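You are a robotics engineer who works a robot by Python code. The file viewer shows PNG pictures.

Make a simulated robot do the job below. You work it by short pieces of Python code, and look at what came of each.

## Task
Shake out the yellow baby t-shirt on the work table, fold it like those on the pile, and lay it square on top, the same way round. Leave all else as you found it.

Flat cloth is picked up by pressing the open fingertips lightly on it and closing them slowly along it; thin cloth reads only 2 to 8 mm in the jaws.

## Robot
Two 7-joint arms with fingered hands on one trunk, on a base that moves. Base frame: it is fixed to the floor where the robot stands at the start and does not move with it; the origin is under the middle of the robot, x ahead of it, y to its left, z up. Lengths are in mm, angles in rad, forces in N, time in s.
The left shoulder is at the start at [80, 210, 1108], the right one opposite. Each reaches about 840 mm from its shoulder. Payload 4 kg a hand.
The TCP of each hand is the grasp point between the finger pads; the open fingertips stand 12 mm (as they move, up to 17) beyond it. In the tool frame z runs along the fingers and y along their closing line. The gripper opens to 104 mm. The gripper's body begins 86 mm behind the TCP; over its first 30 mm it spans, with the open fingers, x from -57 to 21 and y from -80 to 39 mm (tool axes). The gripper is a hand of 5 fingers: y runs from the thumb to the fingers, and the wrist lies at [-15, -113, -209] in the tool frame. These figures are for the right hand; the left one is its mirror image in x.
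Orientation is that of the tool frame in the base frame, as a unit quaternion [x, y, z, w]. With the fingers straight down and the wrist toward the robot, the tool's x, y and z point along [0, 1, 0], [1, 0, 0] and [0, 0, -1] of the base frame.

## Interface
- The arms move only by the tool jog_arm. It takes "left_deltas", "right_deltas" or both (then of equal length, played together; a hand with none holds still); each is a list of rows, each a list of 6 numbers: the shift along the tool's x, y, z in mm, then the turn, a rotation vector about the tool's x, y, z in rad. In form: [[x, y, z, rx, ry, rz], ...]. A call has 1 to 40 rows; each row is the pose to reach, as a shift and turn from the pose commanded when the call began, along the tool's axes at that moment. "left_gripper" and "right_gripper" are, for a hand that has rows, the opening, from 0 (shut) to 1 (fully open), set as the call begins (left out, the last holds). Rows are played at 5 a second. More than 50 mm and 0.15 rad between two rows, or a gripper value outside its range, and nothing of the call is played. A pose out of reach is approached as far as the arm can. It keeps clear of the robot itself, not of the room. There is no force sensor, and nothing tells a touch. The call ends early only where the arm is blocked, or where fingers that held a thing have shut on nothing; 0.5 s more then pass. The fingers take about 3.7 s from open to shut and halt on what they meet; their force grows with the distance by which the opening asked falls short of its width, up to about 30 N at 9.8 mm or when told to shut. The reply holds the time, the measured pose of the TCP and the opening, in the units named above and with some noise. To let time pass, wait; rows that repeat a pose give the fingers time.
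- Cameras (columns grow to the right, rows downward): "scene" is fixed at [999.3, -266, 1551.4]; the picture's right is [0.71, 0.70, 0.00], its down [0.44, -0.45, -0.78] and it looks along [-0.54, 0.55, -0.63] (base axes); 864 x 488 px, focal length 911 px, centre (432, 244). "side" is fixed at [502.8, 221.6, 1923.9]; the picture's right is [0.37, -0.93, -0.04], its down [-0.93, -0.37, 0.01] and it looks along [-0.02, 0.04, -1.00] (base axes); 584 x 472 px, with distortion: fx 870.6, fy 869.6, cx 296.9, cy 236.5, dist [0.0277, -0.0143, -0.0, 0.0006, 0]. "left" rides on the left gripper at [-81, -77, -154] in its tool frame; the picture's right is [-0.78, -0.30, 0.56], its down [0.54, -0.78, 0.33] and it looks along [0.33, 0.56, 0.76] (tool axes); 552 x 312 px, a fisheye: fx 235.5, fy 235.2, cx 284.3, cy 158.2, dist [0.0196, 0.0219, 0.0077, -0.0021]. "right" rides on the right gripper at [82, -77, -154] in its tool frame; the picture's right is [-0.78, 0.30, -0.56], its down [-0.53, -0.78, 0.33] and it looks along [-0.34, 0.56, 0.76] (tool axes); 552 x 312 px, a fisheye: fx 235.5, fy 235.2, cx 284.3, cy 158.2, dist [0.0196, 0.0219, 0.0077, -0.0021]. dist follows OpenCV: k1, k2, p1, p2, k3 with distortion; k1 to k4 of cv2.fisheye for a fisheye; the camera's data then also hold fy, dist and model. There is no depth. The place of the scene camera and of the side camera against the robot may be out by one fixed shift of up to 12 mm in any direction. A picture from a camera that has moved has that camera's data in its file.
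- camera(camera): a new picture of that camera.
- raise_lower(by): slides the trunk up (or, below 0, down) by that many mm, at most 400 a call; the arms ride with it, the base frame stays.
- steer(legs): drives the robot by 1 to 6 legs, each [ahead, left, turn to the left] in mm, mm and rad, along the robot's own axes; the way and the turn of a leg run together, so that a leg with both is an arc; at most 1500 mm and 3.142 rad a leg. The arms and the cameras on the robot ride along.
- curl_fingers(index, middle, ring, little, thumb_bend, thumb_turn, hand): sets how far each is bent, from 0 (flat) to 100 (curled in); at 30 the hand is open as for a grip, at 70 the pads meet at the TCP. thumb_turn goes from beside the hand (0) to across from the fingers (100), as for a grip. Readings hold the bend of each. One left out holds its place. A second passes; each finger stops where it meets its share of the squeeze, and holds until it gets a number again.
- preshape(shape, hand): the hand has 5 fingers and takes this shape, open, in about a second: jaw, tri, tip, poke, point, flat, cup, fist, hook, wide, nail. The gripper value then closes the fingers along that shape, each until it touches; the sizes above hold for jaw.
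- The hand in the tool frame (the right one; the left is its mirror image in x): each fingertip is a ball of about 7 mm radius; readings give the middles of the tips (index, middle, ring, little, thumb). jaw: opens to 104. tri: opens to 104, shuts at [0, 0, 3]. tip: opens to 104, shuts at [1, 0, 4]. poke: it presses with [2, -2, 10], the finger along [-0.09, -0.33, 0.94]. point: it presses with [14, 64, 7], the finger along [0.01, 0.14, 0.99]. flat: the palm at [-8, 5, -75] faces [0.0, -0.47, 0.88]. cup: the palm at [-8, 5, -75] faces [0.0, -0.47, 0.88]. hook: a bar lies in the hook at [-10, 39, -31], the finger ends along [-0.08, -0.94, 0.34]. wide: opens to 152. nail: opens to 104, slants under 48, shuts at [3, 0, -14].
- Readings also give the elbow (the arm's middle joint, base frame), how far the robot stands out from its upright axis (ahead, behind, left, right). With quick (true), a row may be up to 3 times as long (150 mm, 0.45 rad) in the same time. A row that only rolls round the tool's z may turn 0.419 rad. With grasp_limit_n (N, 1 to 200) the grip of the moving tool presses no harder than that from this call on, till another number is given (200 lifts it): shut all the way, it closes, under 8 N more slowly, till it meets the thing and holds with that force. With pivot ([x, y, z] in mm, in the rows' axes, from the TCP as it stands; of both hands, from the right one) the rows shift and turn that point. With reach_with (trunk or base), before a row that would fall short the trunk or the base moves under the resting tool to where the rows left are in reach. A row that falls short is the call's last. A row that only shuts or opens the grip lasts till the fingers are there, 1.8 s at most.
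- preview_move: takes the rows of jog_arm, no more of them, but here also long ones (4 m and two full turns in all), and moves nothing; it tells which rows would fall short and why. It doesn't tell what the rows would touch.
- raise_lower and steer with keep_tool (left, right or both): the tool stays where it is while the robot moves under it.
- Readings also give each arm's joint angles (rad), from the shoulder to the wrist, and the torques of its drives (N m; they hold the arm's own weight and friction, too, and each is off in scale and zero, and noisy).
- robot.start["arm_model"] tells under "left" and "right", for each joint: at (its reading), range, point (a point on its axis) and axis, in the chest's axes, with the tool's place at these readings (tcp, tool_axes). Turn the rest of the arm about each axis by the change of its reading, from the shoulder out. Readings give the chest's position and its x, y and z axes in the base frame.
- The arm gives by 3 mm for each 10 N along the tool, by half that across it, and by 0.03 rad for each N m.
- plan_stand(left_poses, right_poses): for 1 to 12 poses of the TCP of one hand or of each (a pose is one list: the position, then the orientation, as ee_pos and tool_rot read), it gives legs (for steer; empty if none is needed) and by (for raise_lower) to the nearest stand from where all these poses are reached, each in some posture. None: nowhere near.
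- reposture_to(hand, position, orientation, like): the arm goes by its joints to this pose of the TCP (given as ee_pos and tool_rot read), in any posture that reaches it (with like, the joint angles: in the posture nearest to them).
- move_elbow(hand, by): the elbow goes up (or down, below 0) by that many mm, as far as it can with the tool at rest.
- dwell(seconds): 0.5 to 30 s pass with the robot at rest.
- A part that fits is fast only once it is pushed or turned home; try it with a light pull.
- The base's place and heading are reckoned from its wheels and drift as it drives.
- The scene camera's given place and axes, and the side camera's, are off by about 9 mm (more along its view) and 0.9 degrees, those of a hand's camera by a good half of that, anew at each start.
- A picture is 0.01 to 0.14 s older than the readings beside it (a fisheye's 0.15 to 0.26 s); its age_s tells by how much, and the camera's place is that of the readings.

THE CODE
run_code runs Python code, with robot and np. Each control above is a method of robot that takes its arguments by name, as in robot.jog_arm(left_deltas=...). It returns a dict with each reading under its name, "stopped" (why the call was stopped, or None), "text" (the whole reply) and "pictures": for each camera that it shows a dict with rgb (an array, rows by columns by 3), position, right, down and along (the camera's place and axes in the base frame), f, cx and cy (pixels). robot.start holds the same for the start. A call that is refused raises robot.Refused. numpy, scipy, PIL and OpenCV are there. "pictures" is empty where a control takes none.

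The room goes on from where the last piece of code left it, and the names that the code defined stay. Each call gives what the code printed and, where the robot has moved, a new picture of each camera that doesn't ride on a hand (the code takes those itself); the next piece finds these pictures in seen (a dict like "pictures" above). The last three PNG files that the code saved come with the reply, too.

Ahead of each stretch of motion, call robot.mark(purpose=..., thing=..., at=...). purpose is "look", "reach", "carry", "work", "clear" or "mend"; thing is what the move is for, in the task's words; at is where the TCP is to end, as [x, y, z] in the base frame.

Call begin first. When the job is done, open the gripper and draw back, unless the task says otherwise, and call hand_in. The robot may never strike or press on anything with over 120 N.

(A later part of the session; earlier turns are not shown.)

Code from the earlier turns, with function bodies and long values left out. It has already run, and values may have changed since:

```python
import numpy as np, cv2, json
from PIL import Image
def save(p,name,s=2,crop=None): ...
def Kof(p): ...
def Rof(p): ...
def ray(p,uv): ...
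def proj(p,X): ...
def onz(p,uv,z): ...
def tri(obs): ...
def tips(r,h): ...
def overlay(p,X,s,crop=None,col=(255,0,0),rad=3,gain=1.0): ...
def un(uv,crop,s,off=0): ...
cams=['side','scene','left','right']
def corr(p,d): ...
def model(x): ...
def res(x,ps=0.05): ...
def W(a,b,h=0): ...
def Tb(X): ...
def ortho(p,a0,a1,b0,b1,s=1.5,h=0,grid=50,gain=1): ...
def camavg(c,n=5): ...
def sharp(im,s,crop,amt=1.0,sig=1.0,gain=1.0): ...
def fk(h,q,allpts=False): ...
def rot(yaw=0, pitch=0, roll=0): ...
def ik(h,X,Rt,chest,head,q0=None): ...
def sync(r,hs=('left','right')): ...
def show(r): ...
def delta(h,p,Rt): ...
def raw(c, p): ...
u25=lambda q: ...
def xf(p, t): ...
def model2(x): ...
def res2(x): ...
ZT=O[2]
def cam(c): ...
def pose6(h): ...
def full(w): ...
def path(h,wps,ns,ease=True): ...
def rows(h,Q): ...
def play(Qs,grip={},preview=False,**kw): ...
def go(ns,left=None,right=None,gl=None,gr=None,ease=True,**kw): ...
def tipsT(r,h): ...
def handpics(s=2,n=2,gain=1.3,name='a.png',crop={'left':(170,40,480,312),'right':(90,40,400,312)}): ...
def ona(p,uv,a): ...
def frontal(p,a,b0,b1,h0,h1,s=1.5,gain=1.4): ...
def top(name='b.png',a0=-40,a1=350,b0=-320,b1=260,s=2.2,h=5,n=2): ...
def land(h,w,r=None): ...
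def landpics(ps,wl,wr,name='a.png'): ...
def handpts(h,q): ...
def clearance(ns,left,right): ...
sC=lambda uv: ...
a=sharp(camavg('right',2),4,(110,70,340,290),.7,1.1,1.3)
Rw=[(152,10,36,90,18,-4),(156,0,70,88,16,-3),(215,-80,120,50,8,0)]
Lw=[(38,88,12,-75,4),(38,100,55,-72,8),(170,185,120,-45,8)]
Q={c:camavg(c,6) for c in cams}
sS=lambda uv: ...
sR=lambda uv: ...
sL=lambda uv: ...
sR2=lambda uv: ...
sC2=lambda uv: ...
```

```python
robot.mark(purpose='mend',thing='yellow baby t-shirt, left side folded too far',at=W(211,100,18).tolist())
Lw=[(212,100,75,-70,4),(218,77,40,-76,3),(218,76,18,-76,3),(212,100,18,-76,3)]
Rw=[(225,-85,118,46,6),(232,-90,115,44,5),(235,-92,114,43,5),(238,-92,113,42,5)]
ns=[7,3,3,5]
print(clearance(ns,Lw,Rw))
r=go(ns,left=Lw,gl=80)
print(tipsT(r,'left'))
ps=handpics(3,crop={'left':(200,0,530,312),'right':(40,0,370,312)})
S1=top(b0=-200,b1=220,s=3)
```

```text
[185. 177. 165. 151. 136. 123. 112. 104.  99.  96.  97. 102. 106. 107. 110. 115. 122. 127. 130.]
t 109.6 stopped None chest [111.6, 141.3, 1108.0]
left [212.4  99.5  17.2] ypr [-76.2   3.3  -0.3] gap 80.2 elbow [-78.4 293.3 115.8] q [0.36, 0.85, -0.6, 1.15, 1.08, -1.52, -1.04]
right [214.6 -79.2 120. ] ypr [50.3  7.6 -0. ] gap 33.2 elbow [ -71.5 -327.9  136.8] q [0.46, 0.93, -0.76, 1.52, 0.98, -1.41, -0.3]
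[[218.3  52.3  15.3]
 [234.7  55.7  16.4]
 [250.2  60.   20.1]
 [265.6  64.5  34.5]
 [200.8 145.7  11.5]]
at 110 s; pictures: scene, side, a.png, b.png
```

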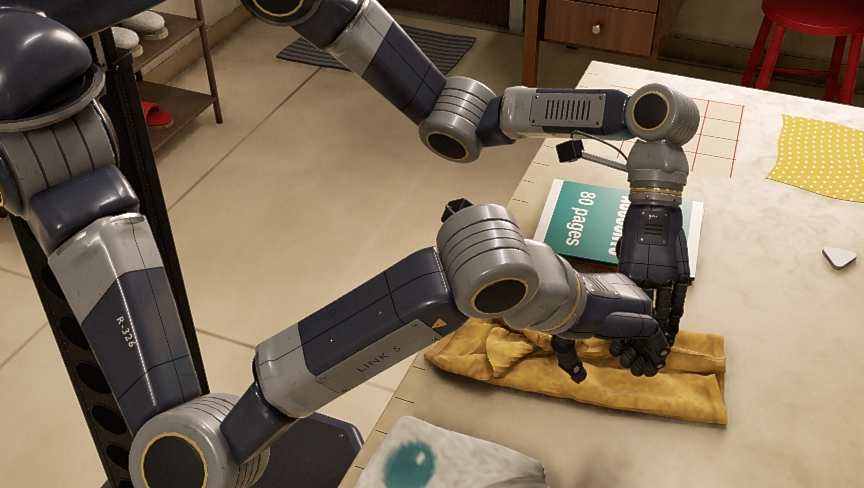

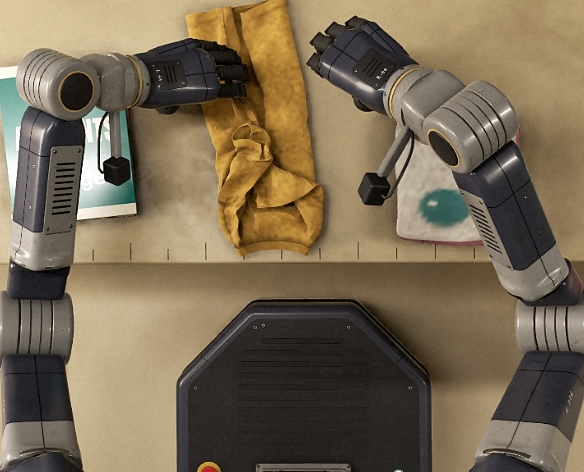

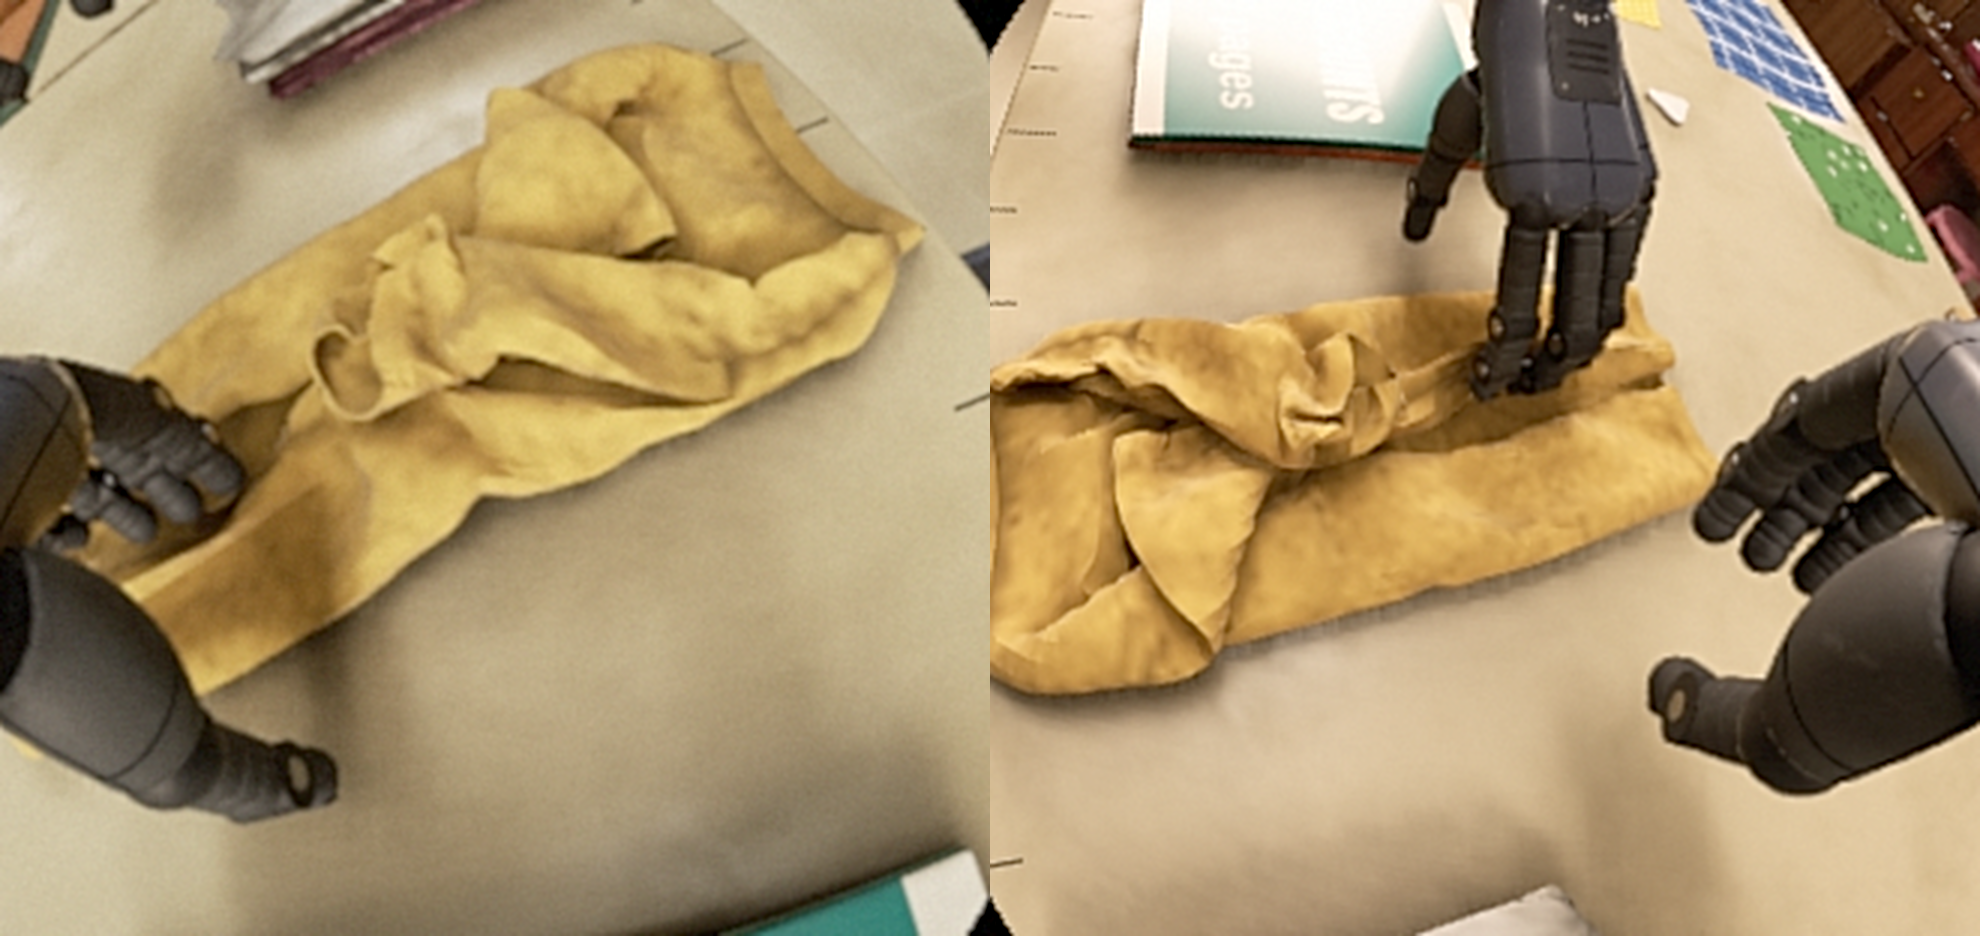

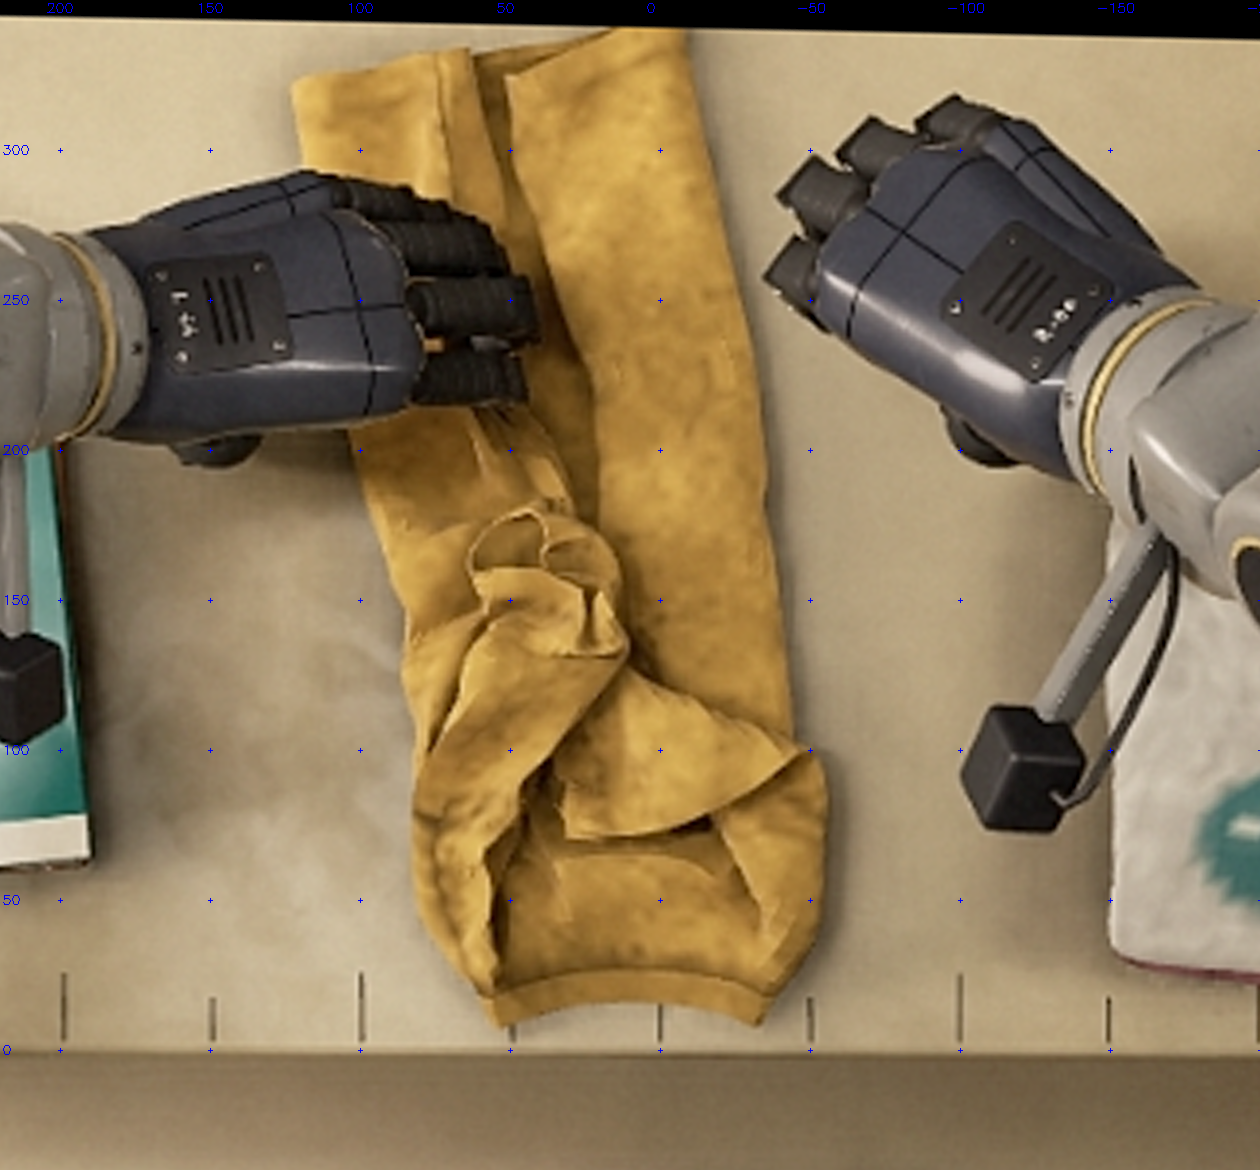

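```python
robot.mark(purpose='mend',thing='yellow baby t-shirt, edge of the left flap',at=W(213,94,17).tolist())
r=go([2,2,2,3],left=[(213,96,36,-76,3),(210,108,38,-76,3),(210,108,24,-76,3),(213,94,17,-76,3)])
robot.mark(purpose='reach',thing='yellow baby t-shirt, hem corners',at=W(320,103,13).tolist())
Lw=[(215,95,50,-74,2,0),(280,125,70,-42,-3,-6),(319,104,48,-18,-8,-10)]
Rw=[(225,-75,115,48,6,0),(300,-30,85,40,-2,6),(331,11,48,34,-8,10)]
ns=[3,6,5]
print(clearance(ns,Lw,Rw));go(ns,left=Lw,right=Rw,preview=True)
```

```text
t 111.7 stopped None chest [111.8, 141.2, 1108.0]
left [213.5  93.5  15.8] ypr [-76.2   3.2  -0.4] gap 80.2 elbow [-76.6 289.4 115.8] q [0.34, 0.85, -0.6, 1.14, 1.08, -1.52, -1.03]
right [214.7 -79.3 119.8] ypr [50.3  7.7  0.1] gap 33.2 elbow [ -71.5 -327.9  136.8] q [0.46, 0.93, -0.76, 1.52, 0.98, -1.41, -0.3]
[114. 108. 100.  94.  90.  87.  84.  82.  78.  73.  64.  48.  21.   0. -10.]
left max step 16 0.120
right max step 19 0.043
every row is in reach
left fingertips at the last pose, as now bent (base frame): [[745.0, 478.0, 819.0], [744.0, 495.0, 816.0], [744.0, 511.0, 817.0], [745.0, 530.0, 828.0], [651.0, 479.0, 832.0]]
right fingertips at the last pose, as now bent (base frame): [[749.0, 422.0, 822.0], [762.0, 412.0, 819.0], [777.0, 402.0, 820.0], [792.0, 395.0, 829.0], [727.0, 381.0, 829.0]]
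at 112 s; pictures: scene, side
```

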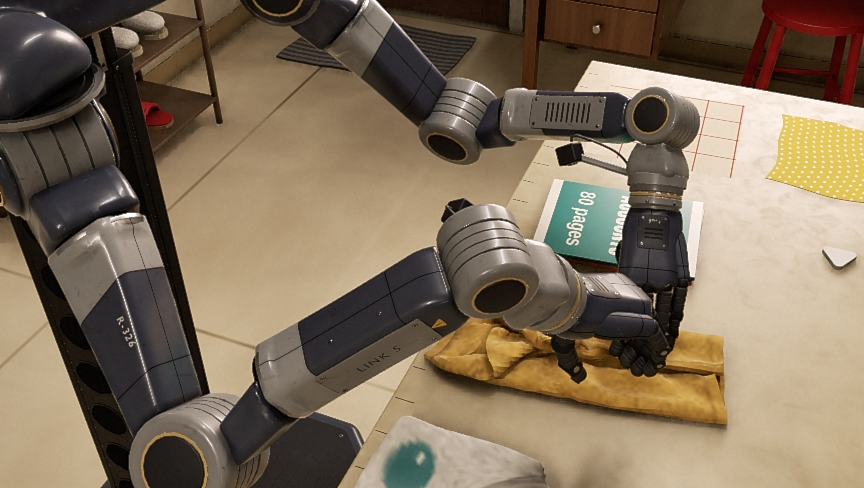

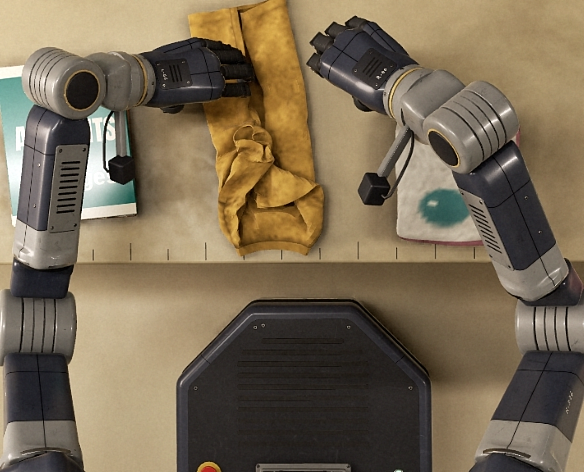

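```python
Lw=[(215,95,50,-74,2,0),(280,122,68,-45,-1,-7),(317,99,48,-20,-3,-12)]
Rw=[(225,-75,115,48,6,0),(300,-30,85,42,0,7),(331,10,48,38,-3,12)]
ns=[3,6,5]
c=clearance(ns,Lw,Rw);print(c)
assert c.min()>10
r=go(ns,left=Lw,right=Rw,gl=28,gr=28)
ps=handpics(3,name='b.png')
wl=(317,99,13.5,-20,-3,-12);wr=(331,10,13.5,38,-3,12)
print(Tb(land('left',wl)),Tb(land('right',wr)))
landpics(ps,wl,wr)
```

```text
[114. 108. 100.  94.  90.  87.  84.  81.  77.  72.  63.  52.  40.  30.  21.]
t 115.7 stopped None chest [112.2, 141.9, 1108.7]
left [317.8  99.1  46.5] ypr [-20.3  -3.2 -12. ] gap 27.8 elbow [-34.9 266.9 157.8] q [0.2, 1.03, -0.55, 0.93, 0.72, -1.27, -0.04]
right [330.6  10.8  46.8] ypr [38.  -3.3 11.8] gap 27.3 elbow [   6.9 -213.4  219.8] q [-0.04, 1.25, -0.7, 0.5, 1.02, -1.13, -0.3]
[[333.6  85.7   9.7]
 [340.  100.9   6.3]
 [346.  116.7   6.5]
 [353.4 133.8  15.5]
 [296.8 105.1  11. ]] [[342.7  27.6  10.3]
 [352.6  15.    6. ]
 [363.6   1.3   7.3]
 [377.2 -10.1  15. ]
 [314.   -2.5  11.7]]
at 116 s; pictures: scene, side, b.png, a.png
```

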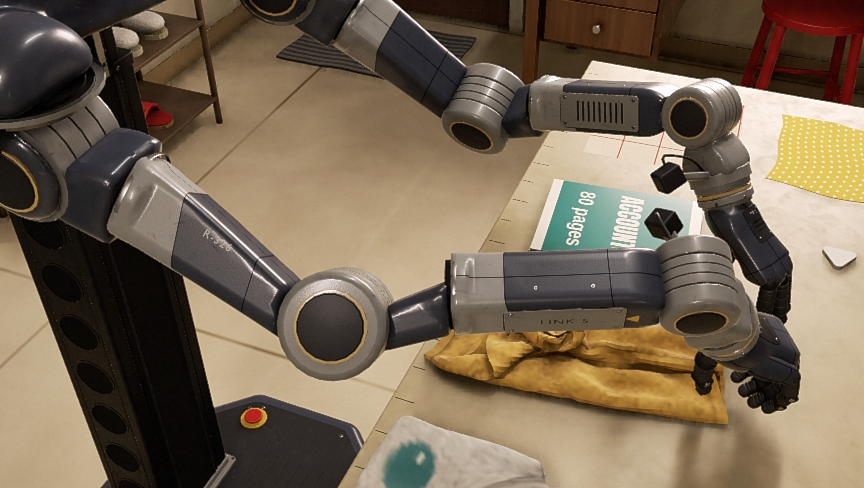

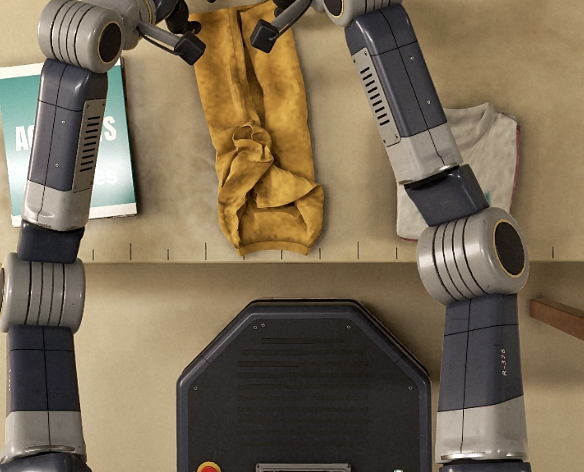

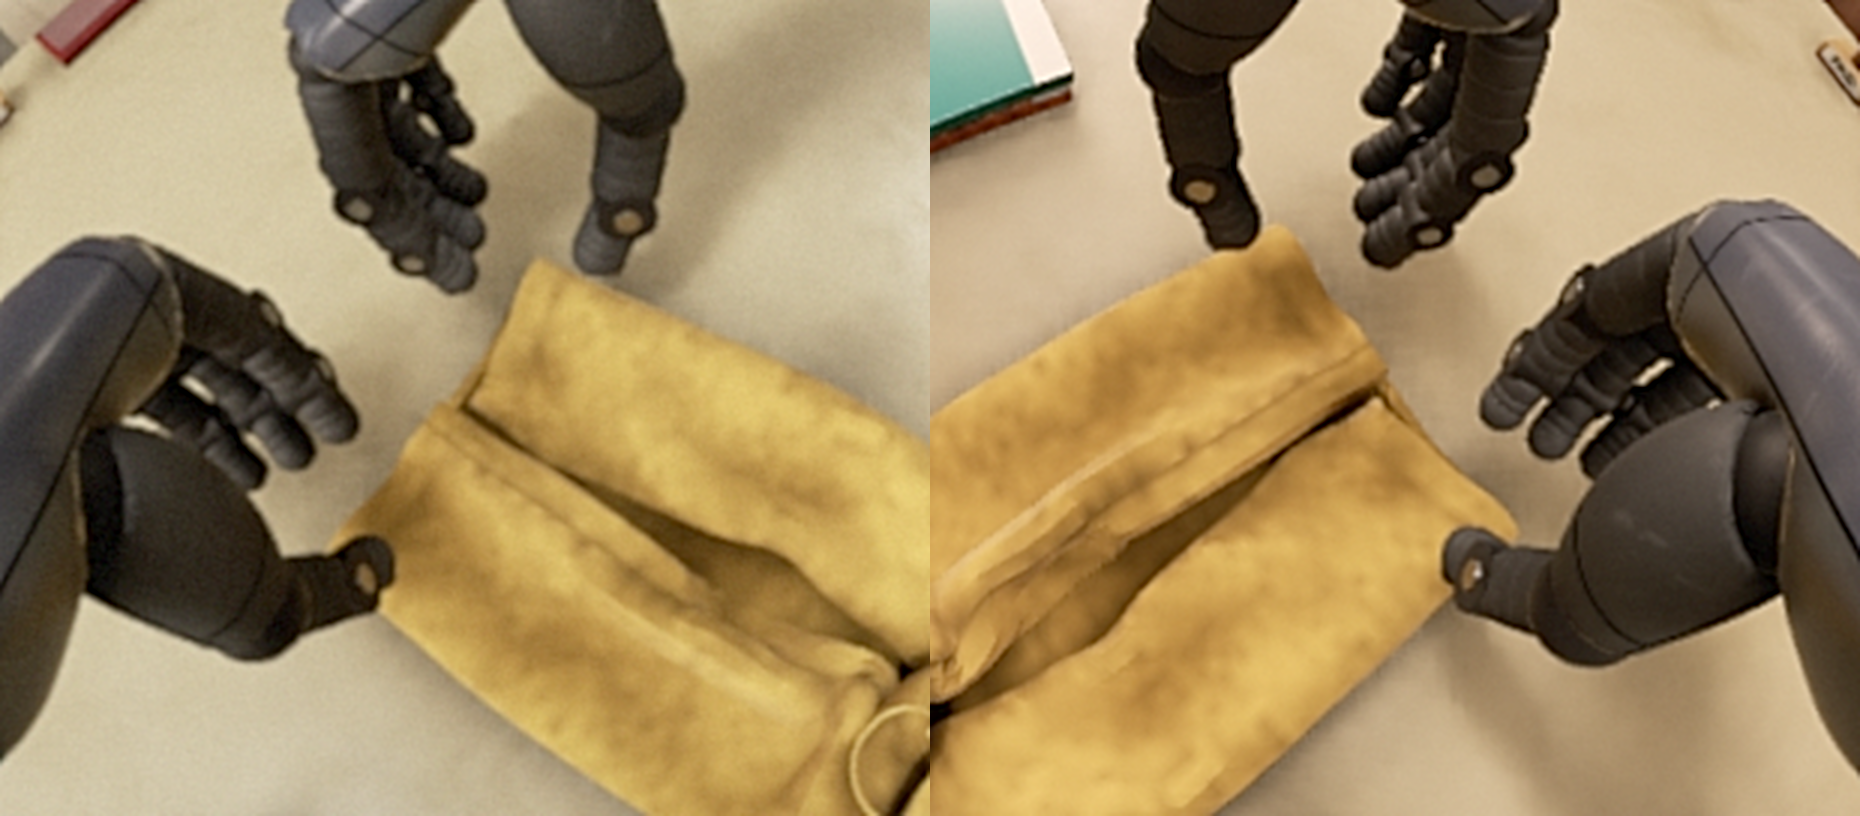

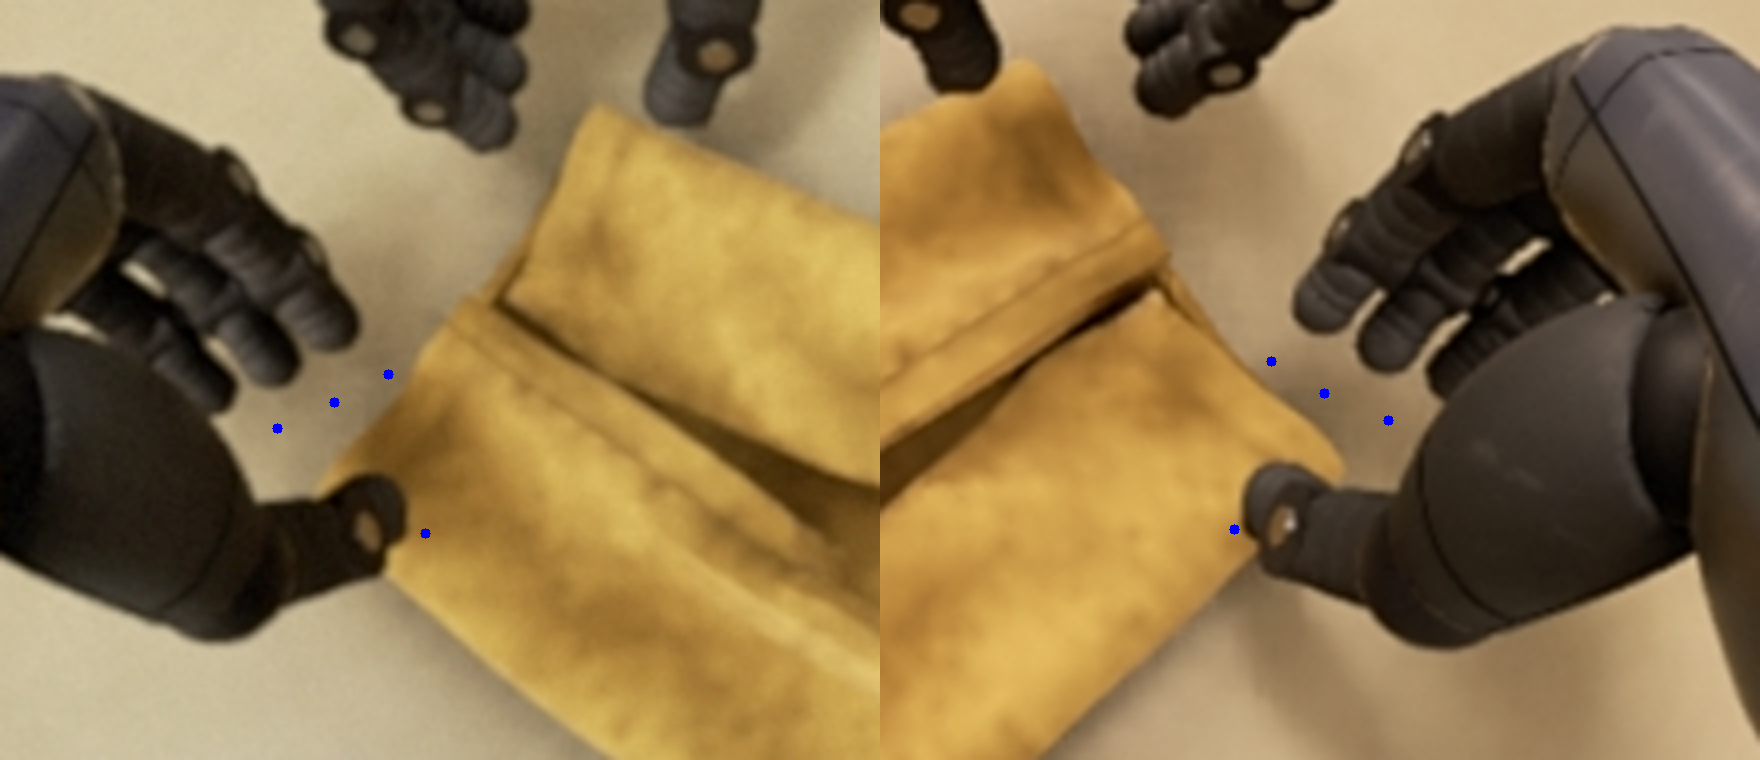

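```python
r=go([4],left=[(317,98,14.3,-20,-3,-12)],right=[(331,13,14.3,38,-3,12)])
r=go([7],left=[(311,101,14,-20,-3,-12)],right=[(324,8,14,38,-3,12)],gl=0,gr=0,ease=False,grasp_limit_n=8)
for h in('left','right'): print(tipsT(r,h)[[0,1,2,4]],r[h+'_bend'])
ps=handpics(3,name='b.png')
robot.mark(purpose='work',thing='yellow baby t-shirt, fold it in half',at=W(48,58,35).tolist())
r=go([5],left=[(292,98,65,-21,0,-12)],right=[(304,5,65,37,0,12)])
ps=handpics(3,crop={'left':(200,0,530,312),'right':(40,0,370,312)})
```

```text
t 117.0 stopped None chest [111.7, 141.6, 1108.8]
left [317.6  97.2  14.7] ypr [-20.4  -3.  -11.8] gap 27.8 elbow [-41.7 263.1 145.8] q [0.19, 0.98, -0.55, 0.89, 0.71, -1.2, -0.07]
right [330.7  12.6  14.8] ypr [38.  -3.3 11.7] gap 27.3 elbow [   3.1 -206.6  209.8] q [-0.07, 1.22, -0.68, 0.44, 1.02, -1.07, -0.35]
t 118.8 stopped None chest [111.5, 141.5, 1108.7]
left [312.3 100.   15. ] ypr [-20.3  -2.9 -11.9] gap 0.0 elbow [-46.  265.8 141.8] q [0.2, 0.96, -0.55, 0.93, 0.7, -1.21, -0.06]
right [323.3   8.   14.4] ypr [37.9 -3.3 11.7] gap 0.0 elbow [  -1.8 -216.5  199.8] q [-0.03, 1.18, -0.7, 0.52, 1.0, -1.09, -0.32]
[[310.7  92.7  12.7]
 [318.2 108.5   8.3]
 [321.3 124.9   8.3]
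 [306.4 101.   11.5]] [70.0, 70.0, 72.0, 72.0, 70.0, 100.0]
[[322.5  16.9  10.1]
 [331.2   1.6   6.8]
 [339.4 -13.5   9. ]
 [315.    4.   11.3]] [68.0, 71.0, 72.0, 72.0, 70.0, 100.0]
t 120.7 stopped None chest [112.0, 141.8, 1108.1]
left [293.   97.7  63.8] ypr [-21.2  -0.4 -11.9] gap 0.0 elbow [-52.3 274.6 136.8] q [0.25, 0.94, -0.54, 1.13, 0.7, -1.33, -0.0]
right [303.2   5.   64.1] ypr [36.8 -0.5 11.7] gap 0.0 elbow [  -8.6 -248.2  188.8] q [0.08, 1.14, -0.74, 0.84, 0.97, -1.19, -0.14]
at 121 s; pictures: scene, side, b.png, a.png
```

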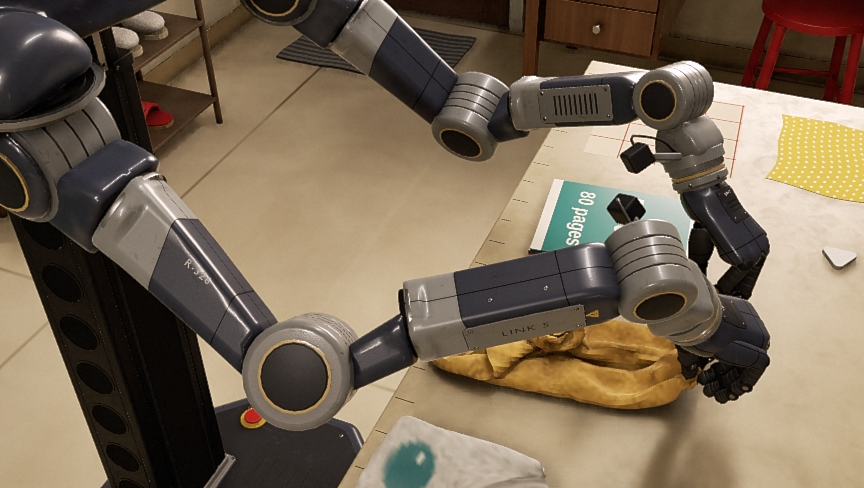

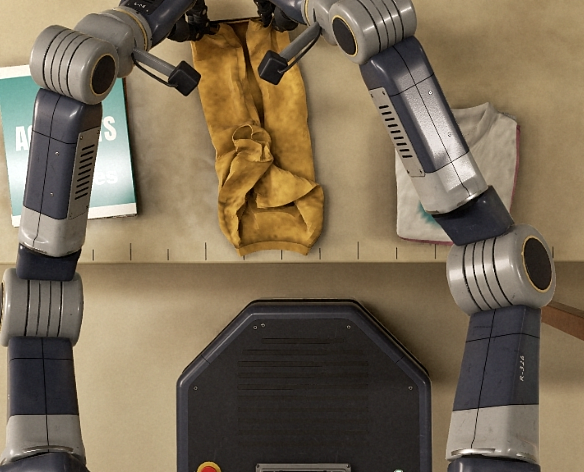

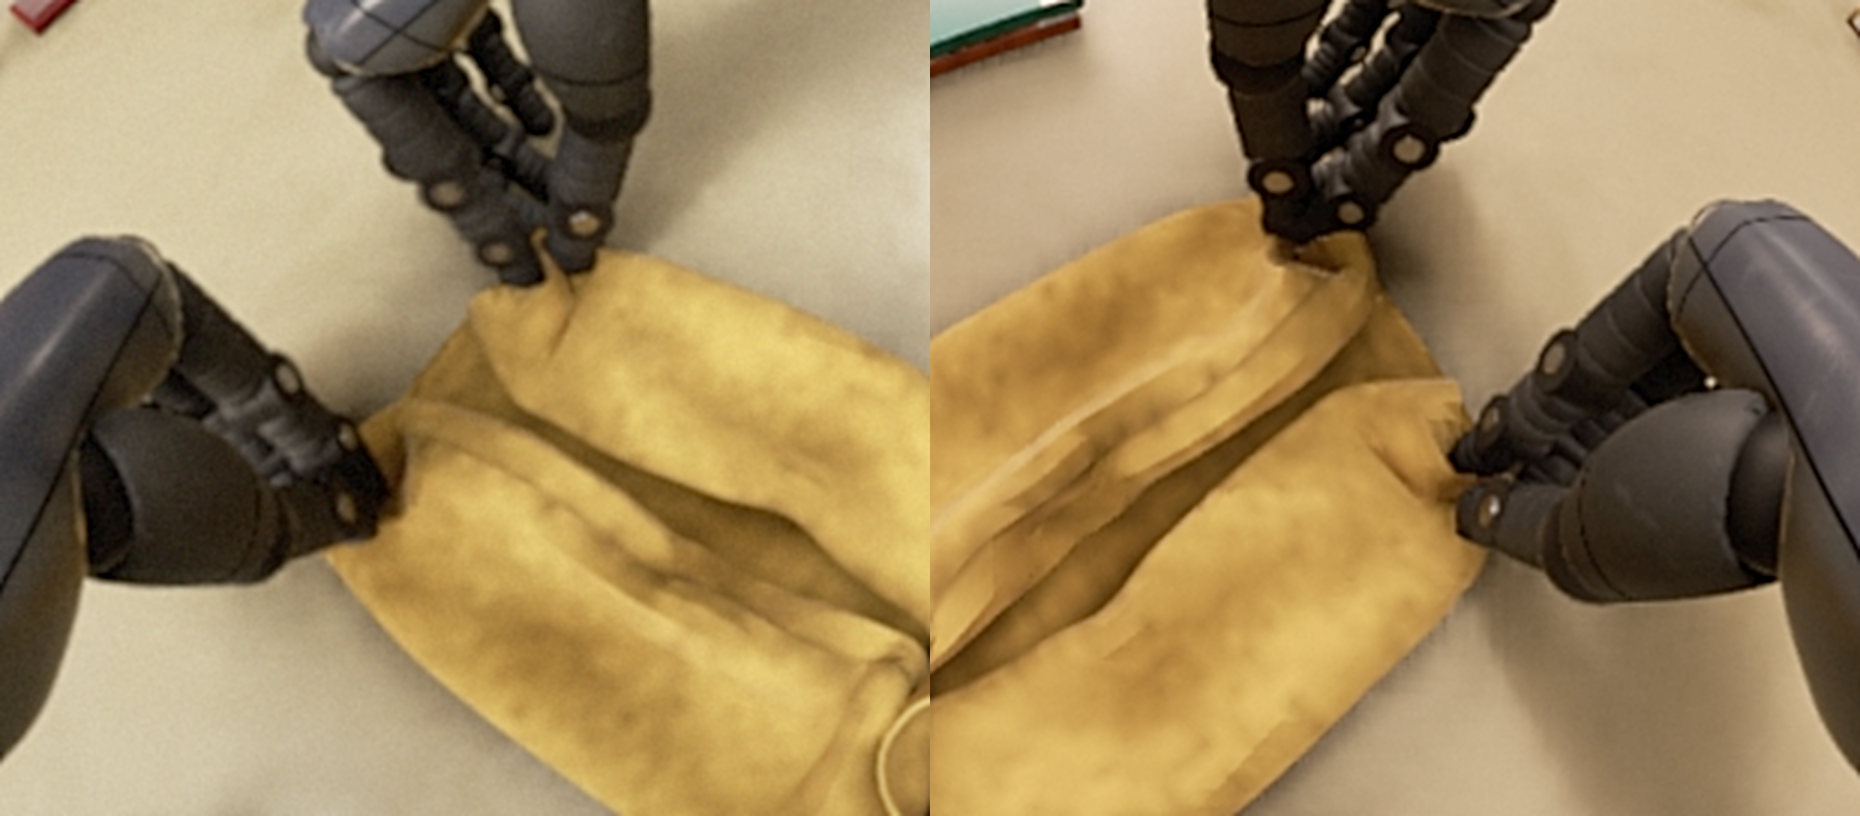

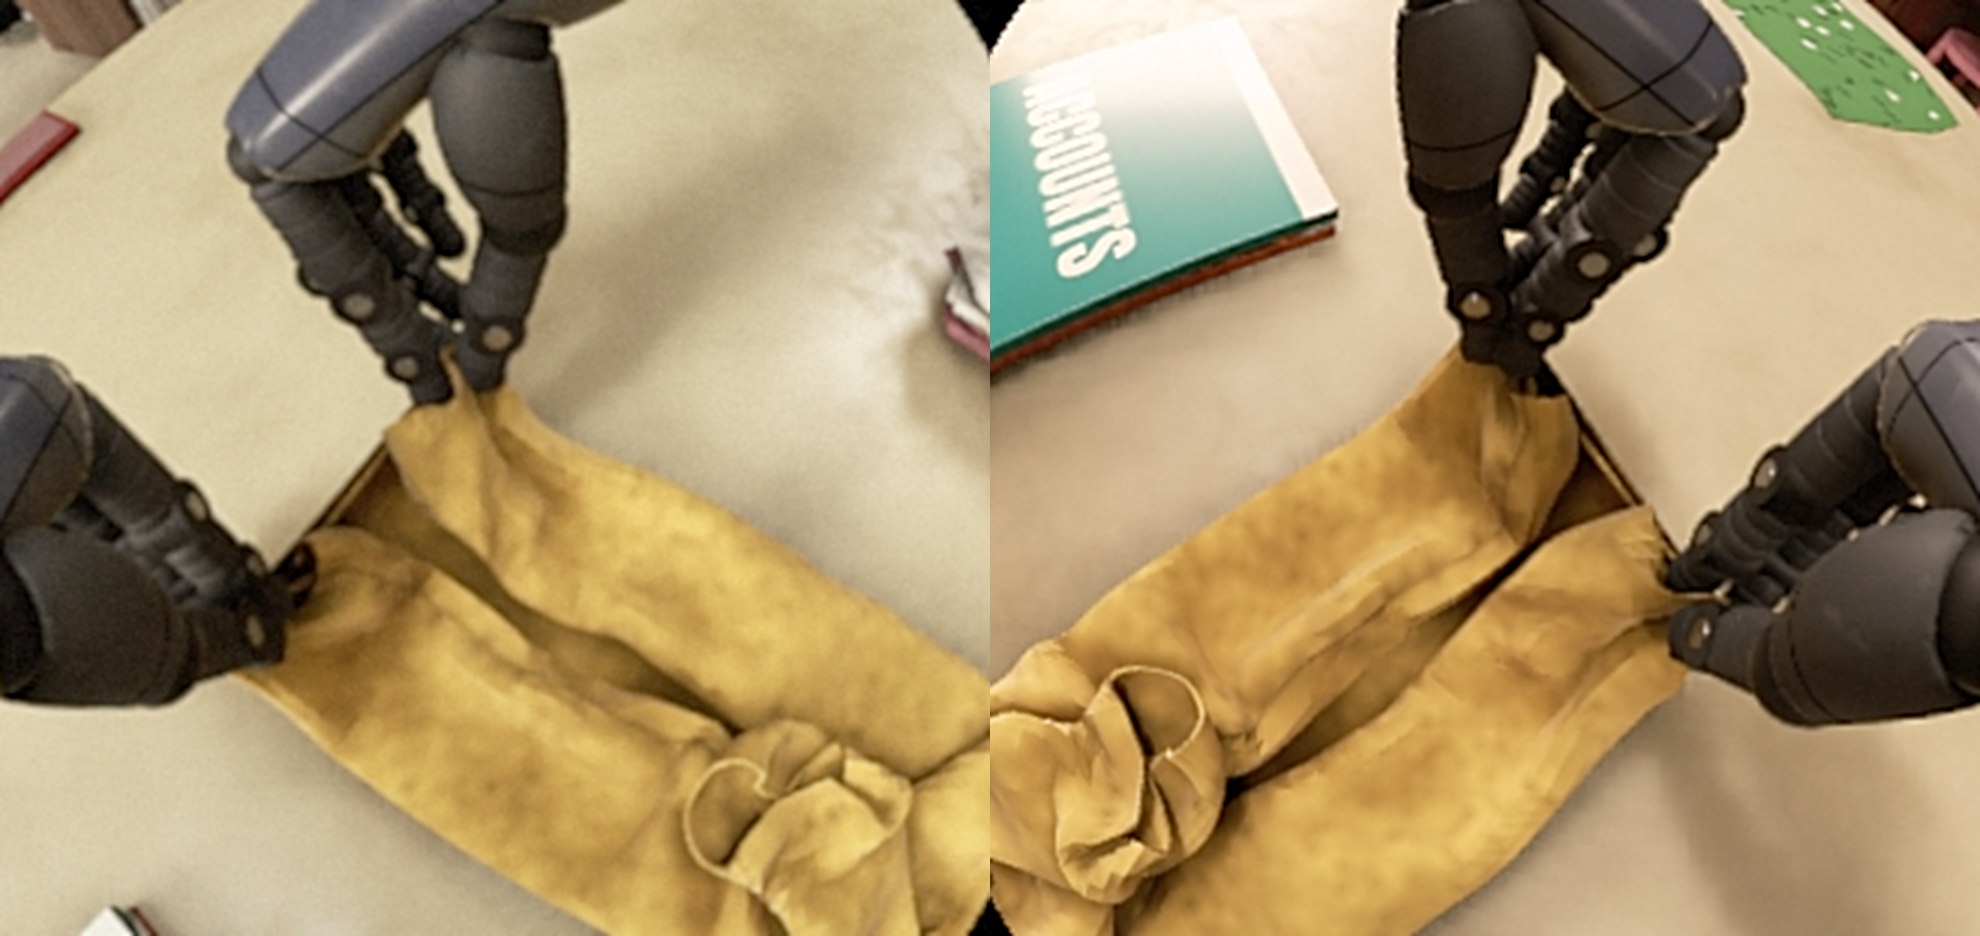

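```python
def pair(a,b,h,ang,hw,yaw,pitch,roll):
    t=np.array([-np.sin(np.radians(ang)),np.cos(np.radians(ang))])*hw
    return (a+t[0],b+t[1],h,ang-yaw,pitch,-roll),(a-t[0],b-t[1],h,ang+yaw,pitch,roll)
wp=[pair(240,41,116,6,47,28,8,10),pair(172,30,130,4,47,27,18,8),pair(102,20,102,3,47,26,28,5),pair(50,14,42,1,47,25,36,3)]
Lw=[w[0] for w in wp];Rw=[w[1] for w in wp];ns=[4,3,3,5]
c=clearance(ns,Lw,Rw);print(c);assert c.min()>8
r=go(ns,left=Lw,right=Rw)
ps=handpics(3,crop={'left':(200,0,530,312),'right':(40,0,370,312)})
S1=top(b0=-320,b1=160,a0=-80,a1=260,s=3,h=15)
```

```text
[32. 33. 34. 35. 37. 39. 42. 44. 46. 47. 46. 45. 43. 42. 41. 40.]
t 125.5 stopped None chest [109.1, 140.3, 1108.0]
left [49.5 60.7 41.6] ypr [-24.1  35.6  -3.2] gap 0.0 elbow [-426.2  144.6   74.8] q [0.44, -0.52, -0.46, 2.22, 0.63, -0.72, -0.84]
right [ 49.8 -32.7  42.1] ypr [26.5 35.5  2.6] gap 0.0 elbow [-418.9 -186.3   64.8] q [0.25, -0.45, -0.47, 2.19, 0.41, -0.62, -0.59]
at 125 s; pictures: scene, side, a.png, b.png
```

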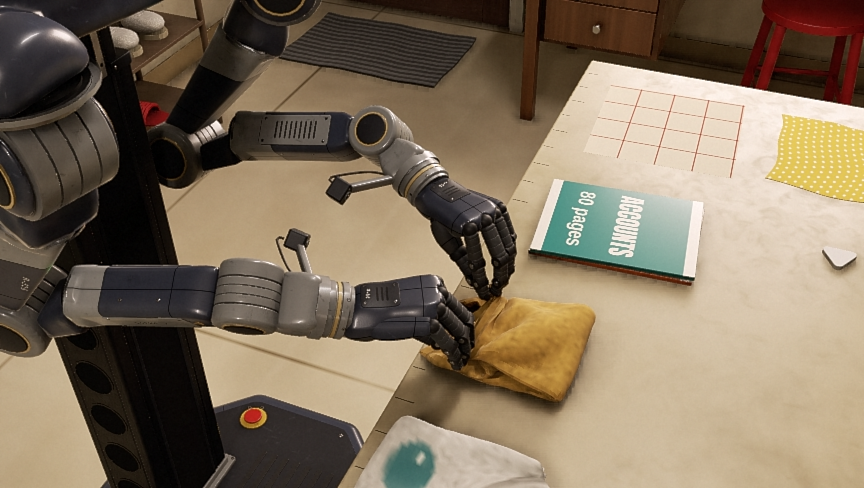

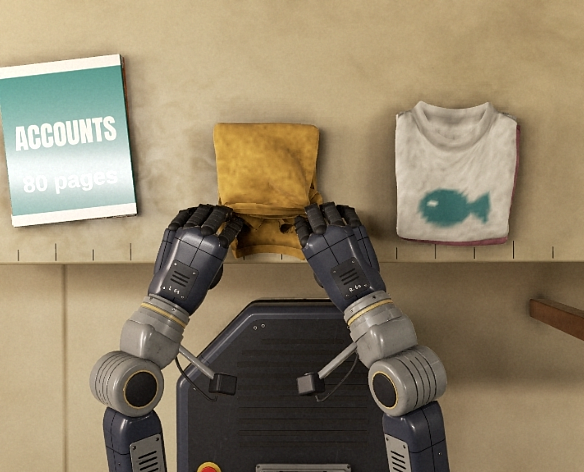

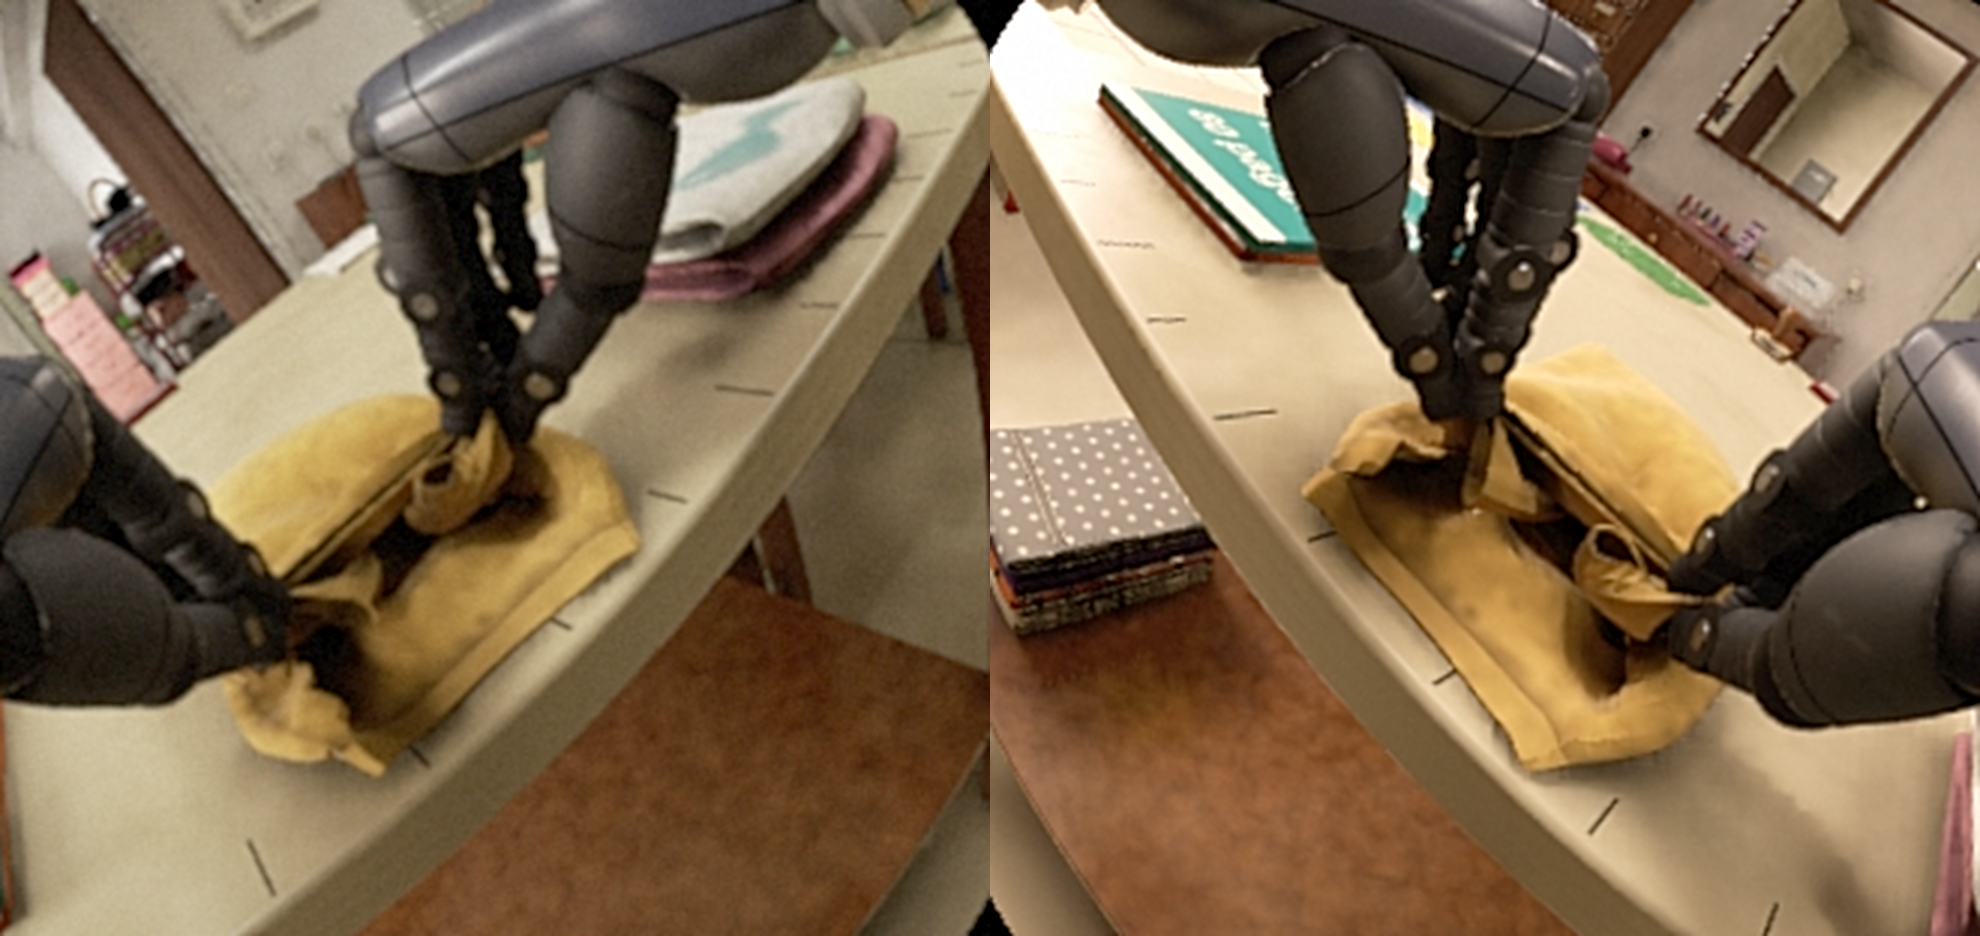

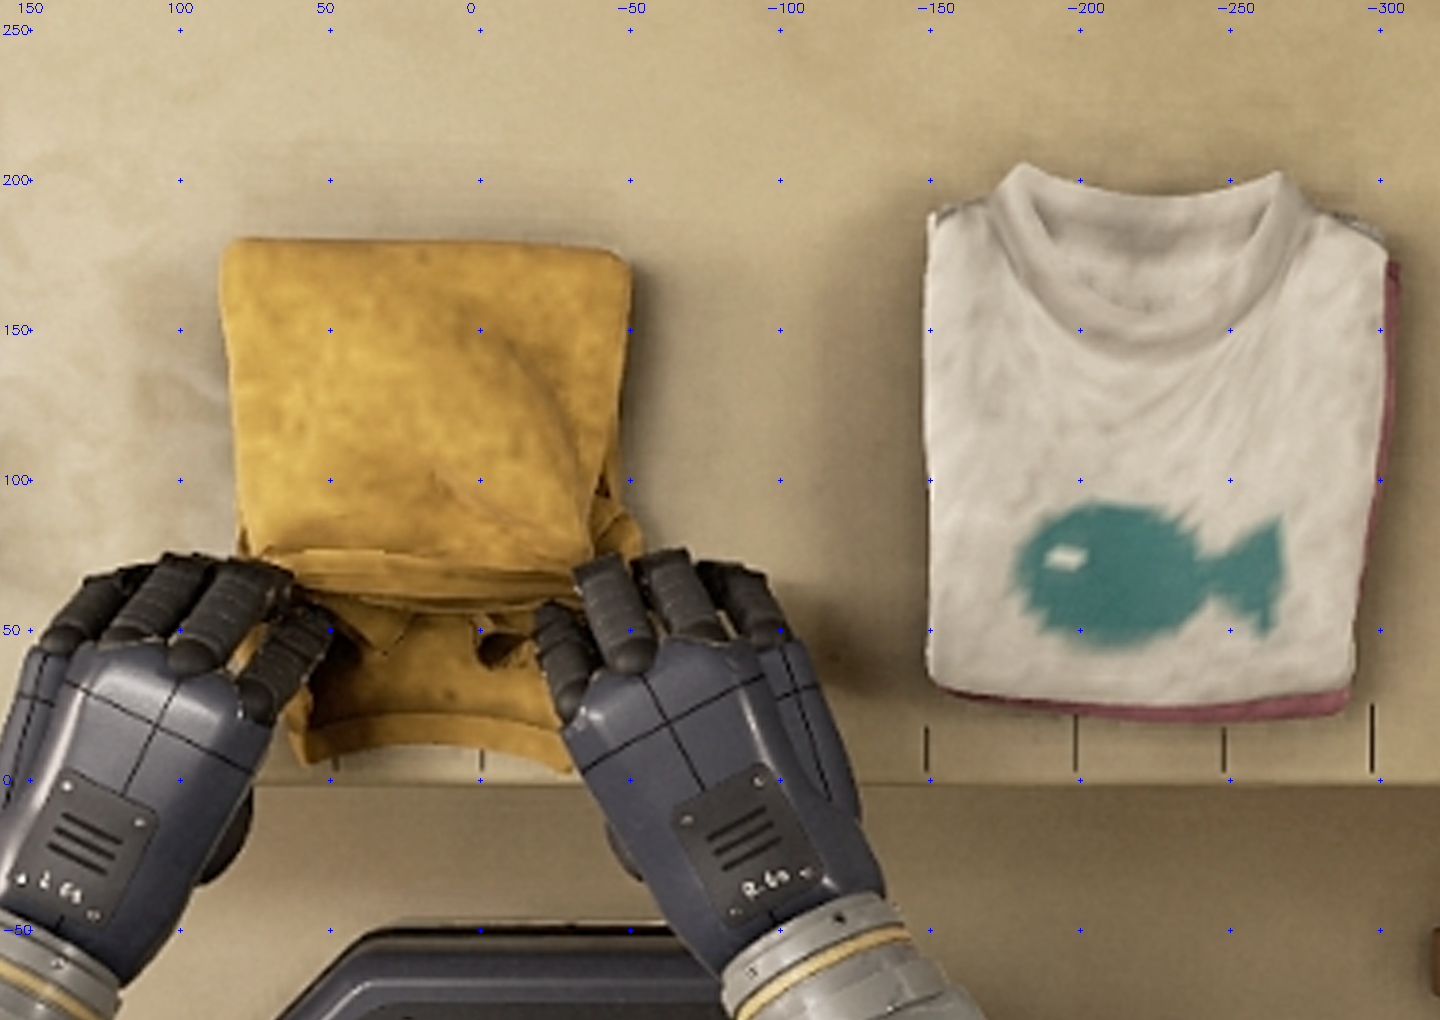

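```python
def byfinger(h,a,b,hh,yaw,pitch,g,which='f',roll=0):
    sg=1 if h=='right' else -1
    t=np.array([-2.5*sg,g/2+7.5,3.7]) if which=='f' else np.array([0,-(g/2+7.5),2.5])
    return tuple(np.r_[Tb(W(a,b,hh)-rot(yaw,pitch,roll).apply(t)),yaw,pitch,roll])
def both(a,hh,pitch,g,which='f',bc=15,hw=42,yaw=25):
    return byfinger('left',a,bc+hw,hh,-yaw,pitch,g,which),byfinger('right',a,bc-hw,hh,yaw,pitch,g,which)
wp=[pair(31,14,34,0,47,25,38,2),pair(30,14,40,0,47,25,38,2),both(-15,32,40,43,'t',hw=60),both(-17,-5,42,71,'t',hw=69),both(59,36,42,95),both(60,19,42,95),both(37,19,44,60),both(13,19,48,28),both(-3,17,56,8)]
for w in wp: print(np.round(w[0],1),np.round(w[1],1))
Lw=[w[0] for w in wp];Rw=[w[1] for w in wp];ns=[3,3,5,5,5,3,5,5,4]
print(clearance(ns,Lw,Rw));go(ns,left=Lw,right=Rw,preview=True)
```

```text
[ 31.  61.  34. -25.  38.  -2.] [ 31. -33.  34.  25.  38.   2.]
[ 30.  61.  40. -25.  38.  -2.] [ 30. -33.  40.  25.  38.   2.]
[  3.7  66.3  52.6 -25.   40.    0. ] [  3.7 -36.3  52.6  25.   40.    0. ]
[ 10.4  71.2  25.6 -25.   42.    0. ] [ 10.4 -41.2  25.6  25.   42.    0. ]
[ 18.7  73.1   1.9 -25.   42.    0. ] [ 18.7 -43.1   1.9  25.   42.    0. ]
[ 19.7  73.1 -15.1 -25.   42.    0. ] [ 19.7 -43.1 -15.1  25.   42.    0. ]
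[  9.2  67.2  -4.4 -25.   44.    0. ] [  9.2 -37.2  -4.4  25.   44.    0. ]
[ -3.6  62.    5.5 -25.   48.    0. ] [ -3.6 -32.    5.5  25.   48.    0. ]
[-12.7  58.7   9.5 -25.   56.    0. ] [-12.7 -28.7   9.5  25.   56.    0. ]
[40. 39. 38. 37. 37. 37. 37. 36. 35. 34. 34. 36. 38. 41. 44. 46. 47. 49. 50. 50. 51. 51. 51. 51. 51. 50. 49. 46. 43. 41. 40. 38. 36. 35. 34. 33. 33. 32. 32.]
left max step 9 0.045
right max step 10 0.045
every row is in reach
left fingertips at the last pose, as now bent (base frame): [[408.0, 315.0, 789.0], [411.0, 333.0, 789.0], [408.0, 348.0, 790.0], [400.0, 365.0, 799.0], [405.0, 323.0, 782.0]]
right fingertips at the last pose, as now bent (base frame): [[434.0, 247.0, 791.0], [447.0, 234.0, 790.0], [455.0, 220.0, 791.0], [460.0, 202.0, 799.0], [435.0, 237.0, 781.0]]
at 125 s; pictures: scene, side
```

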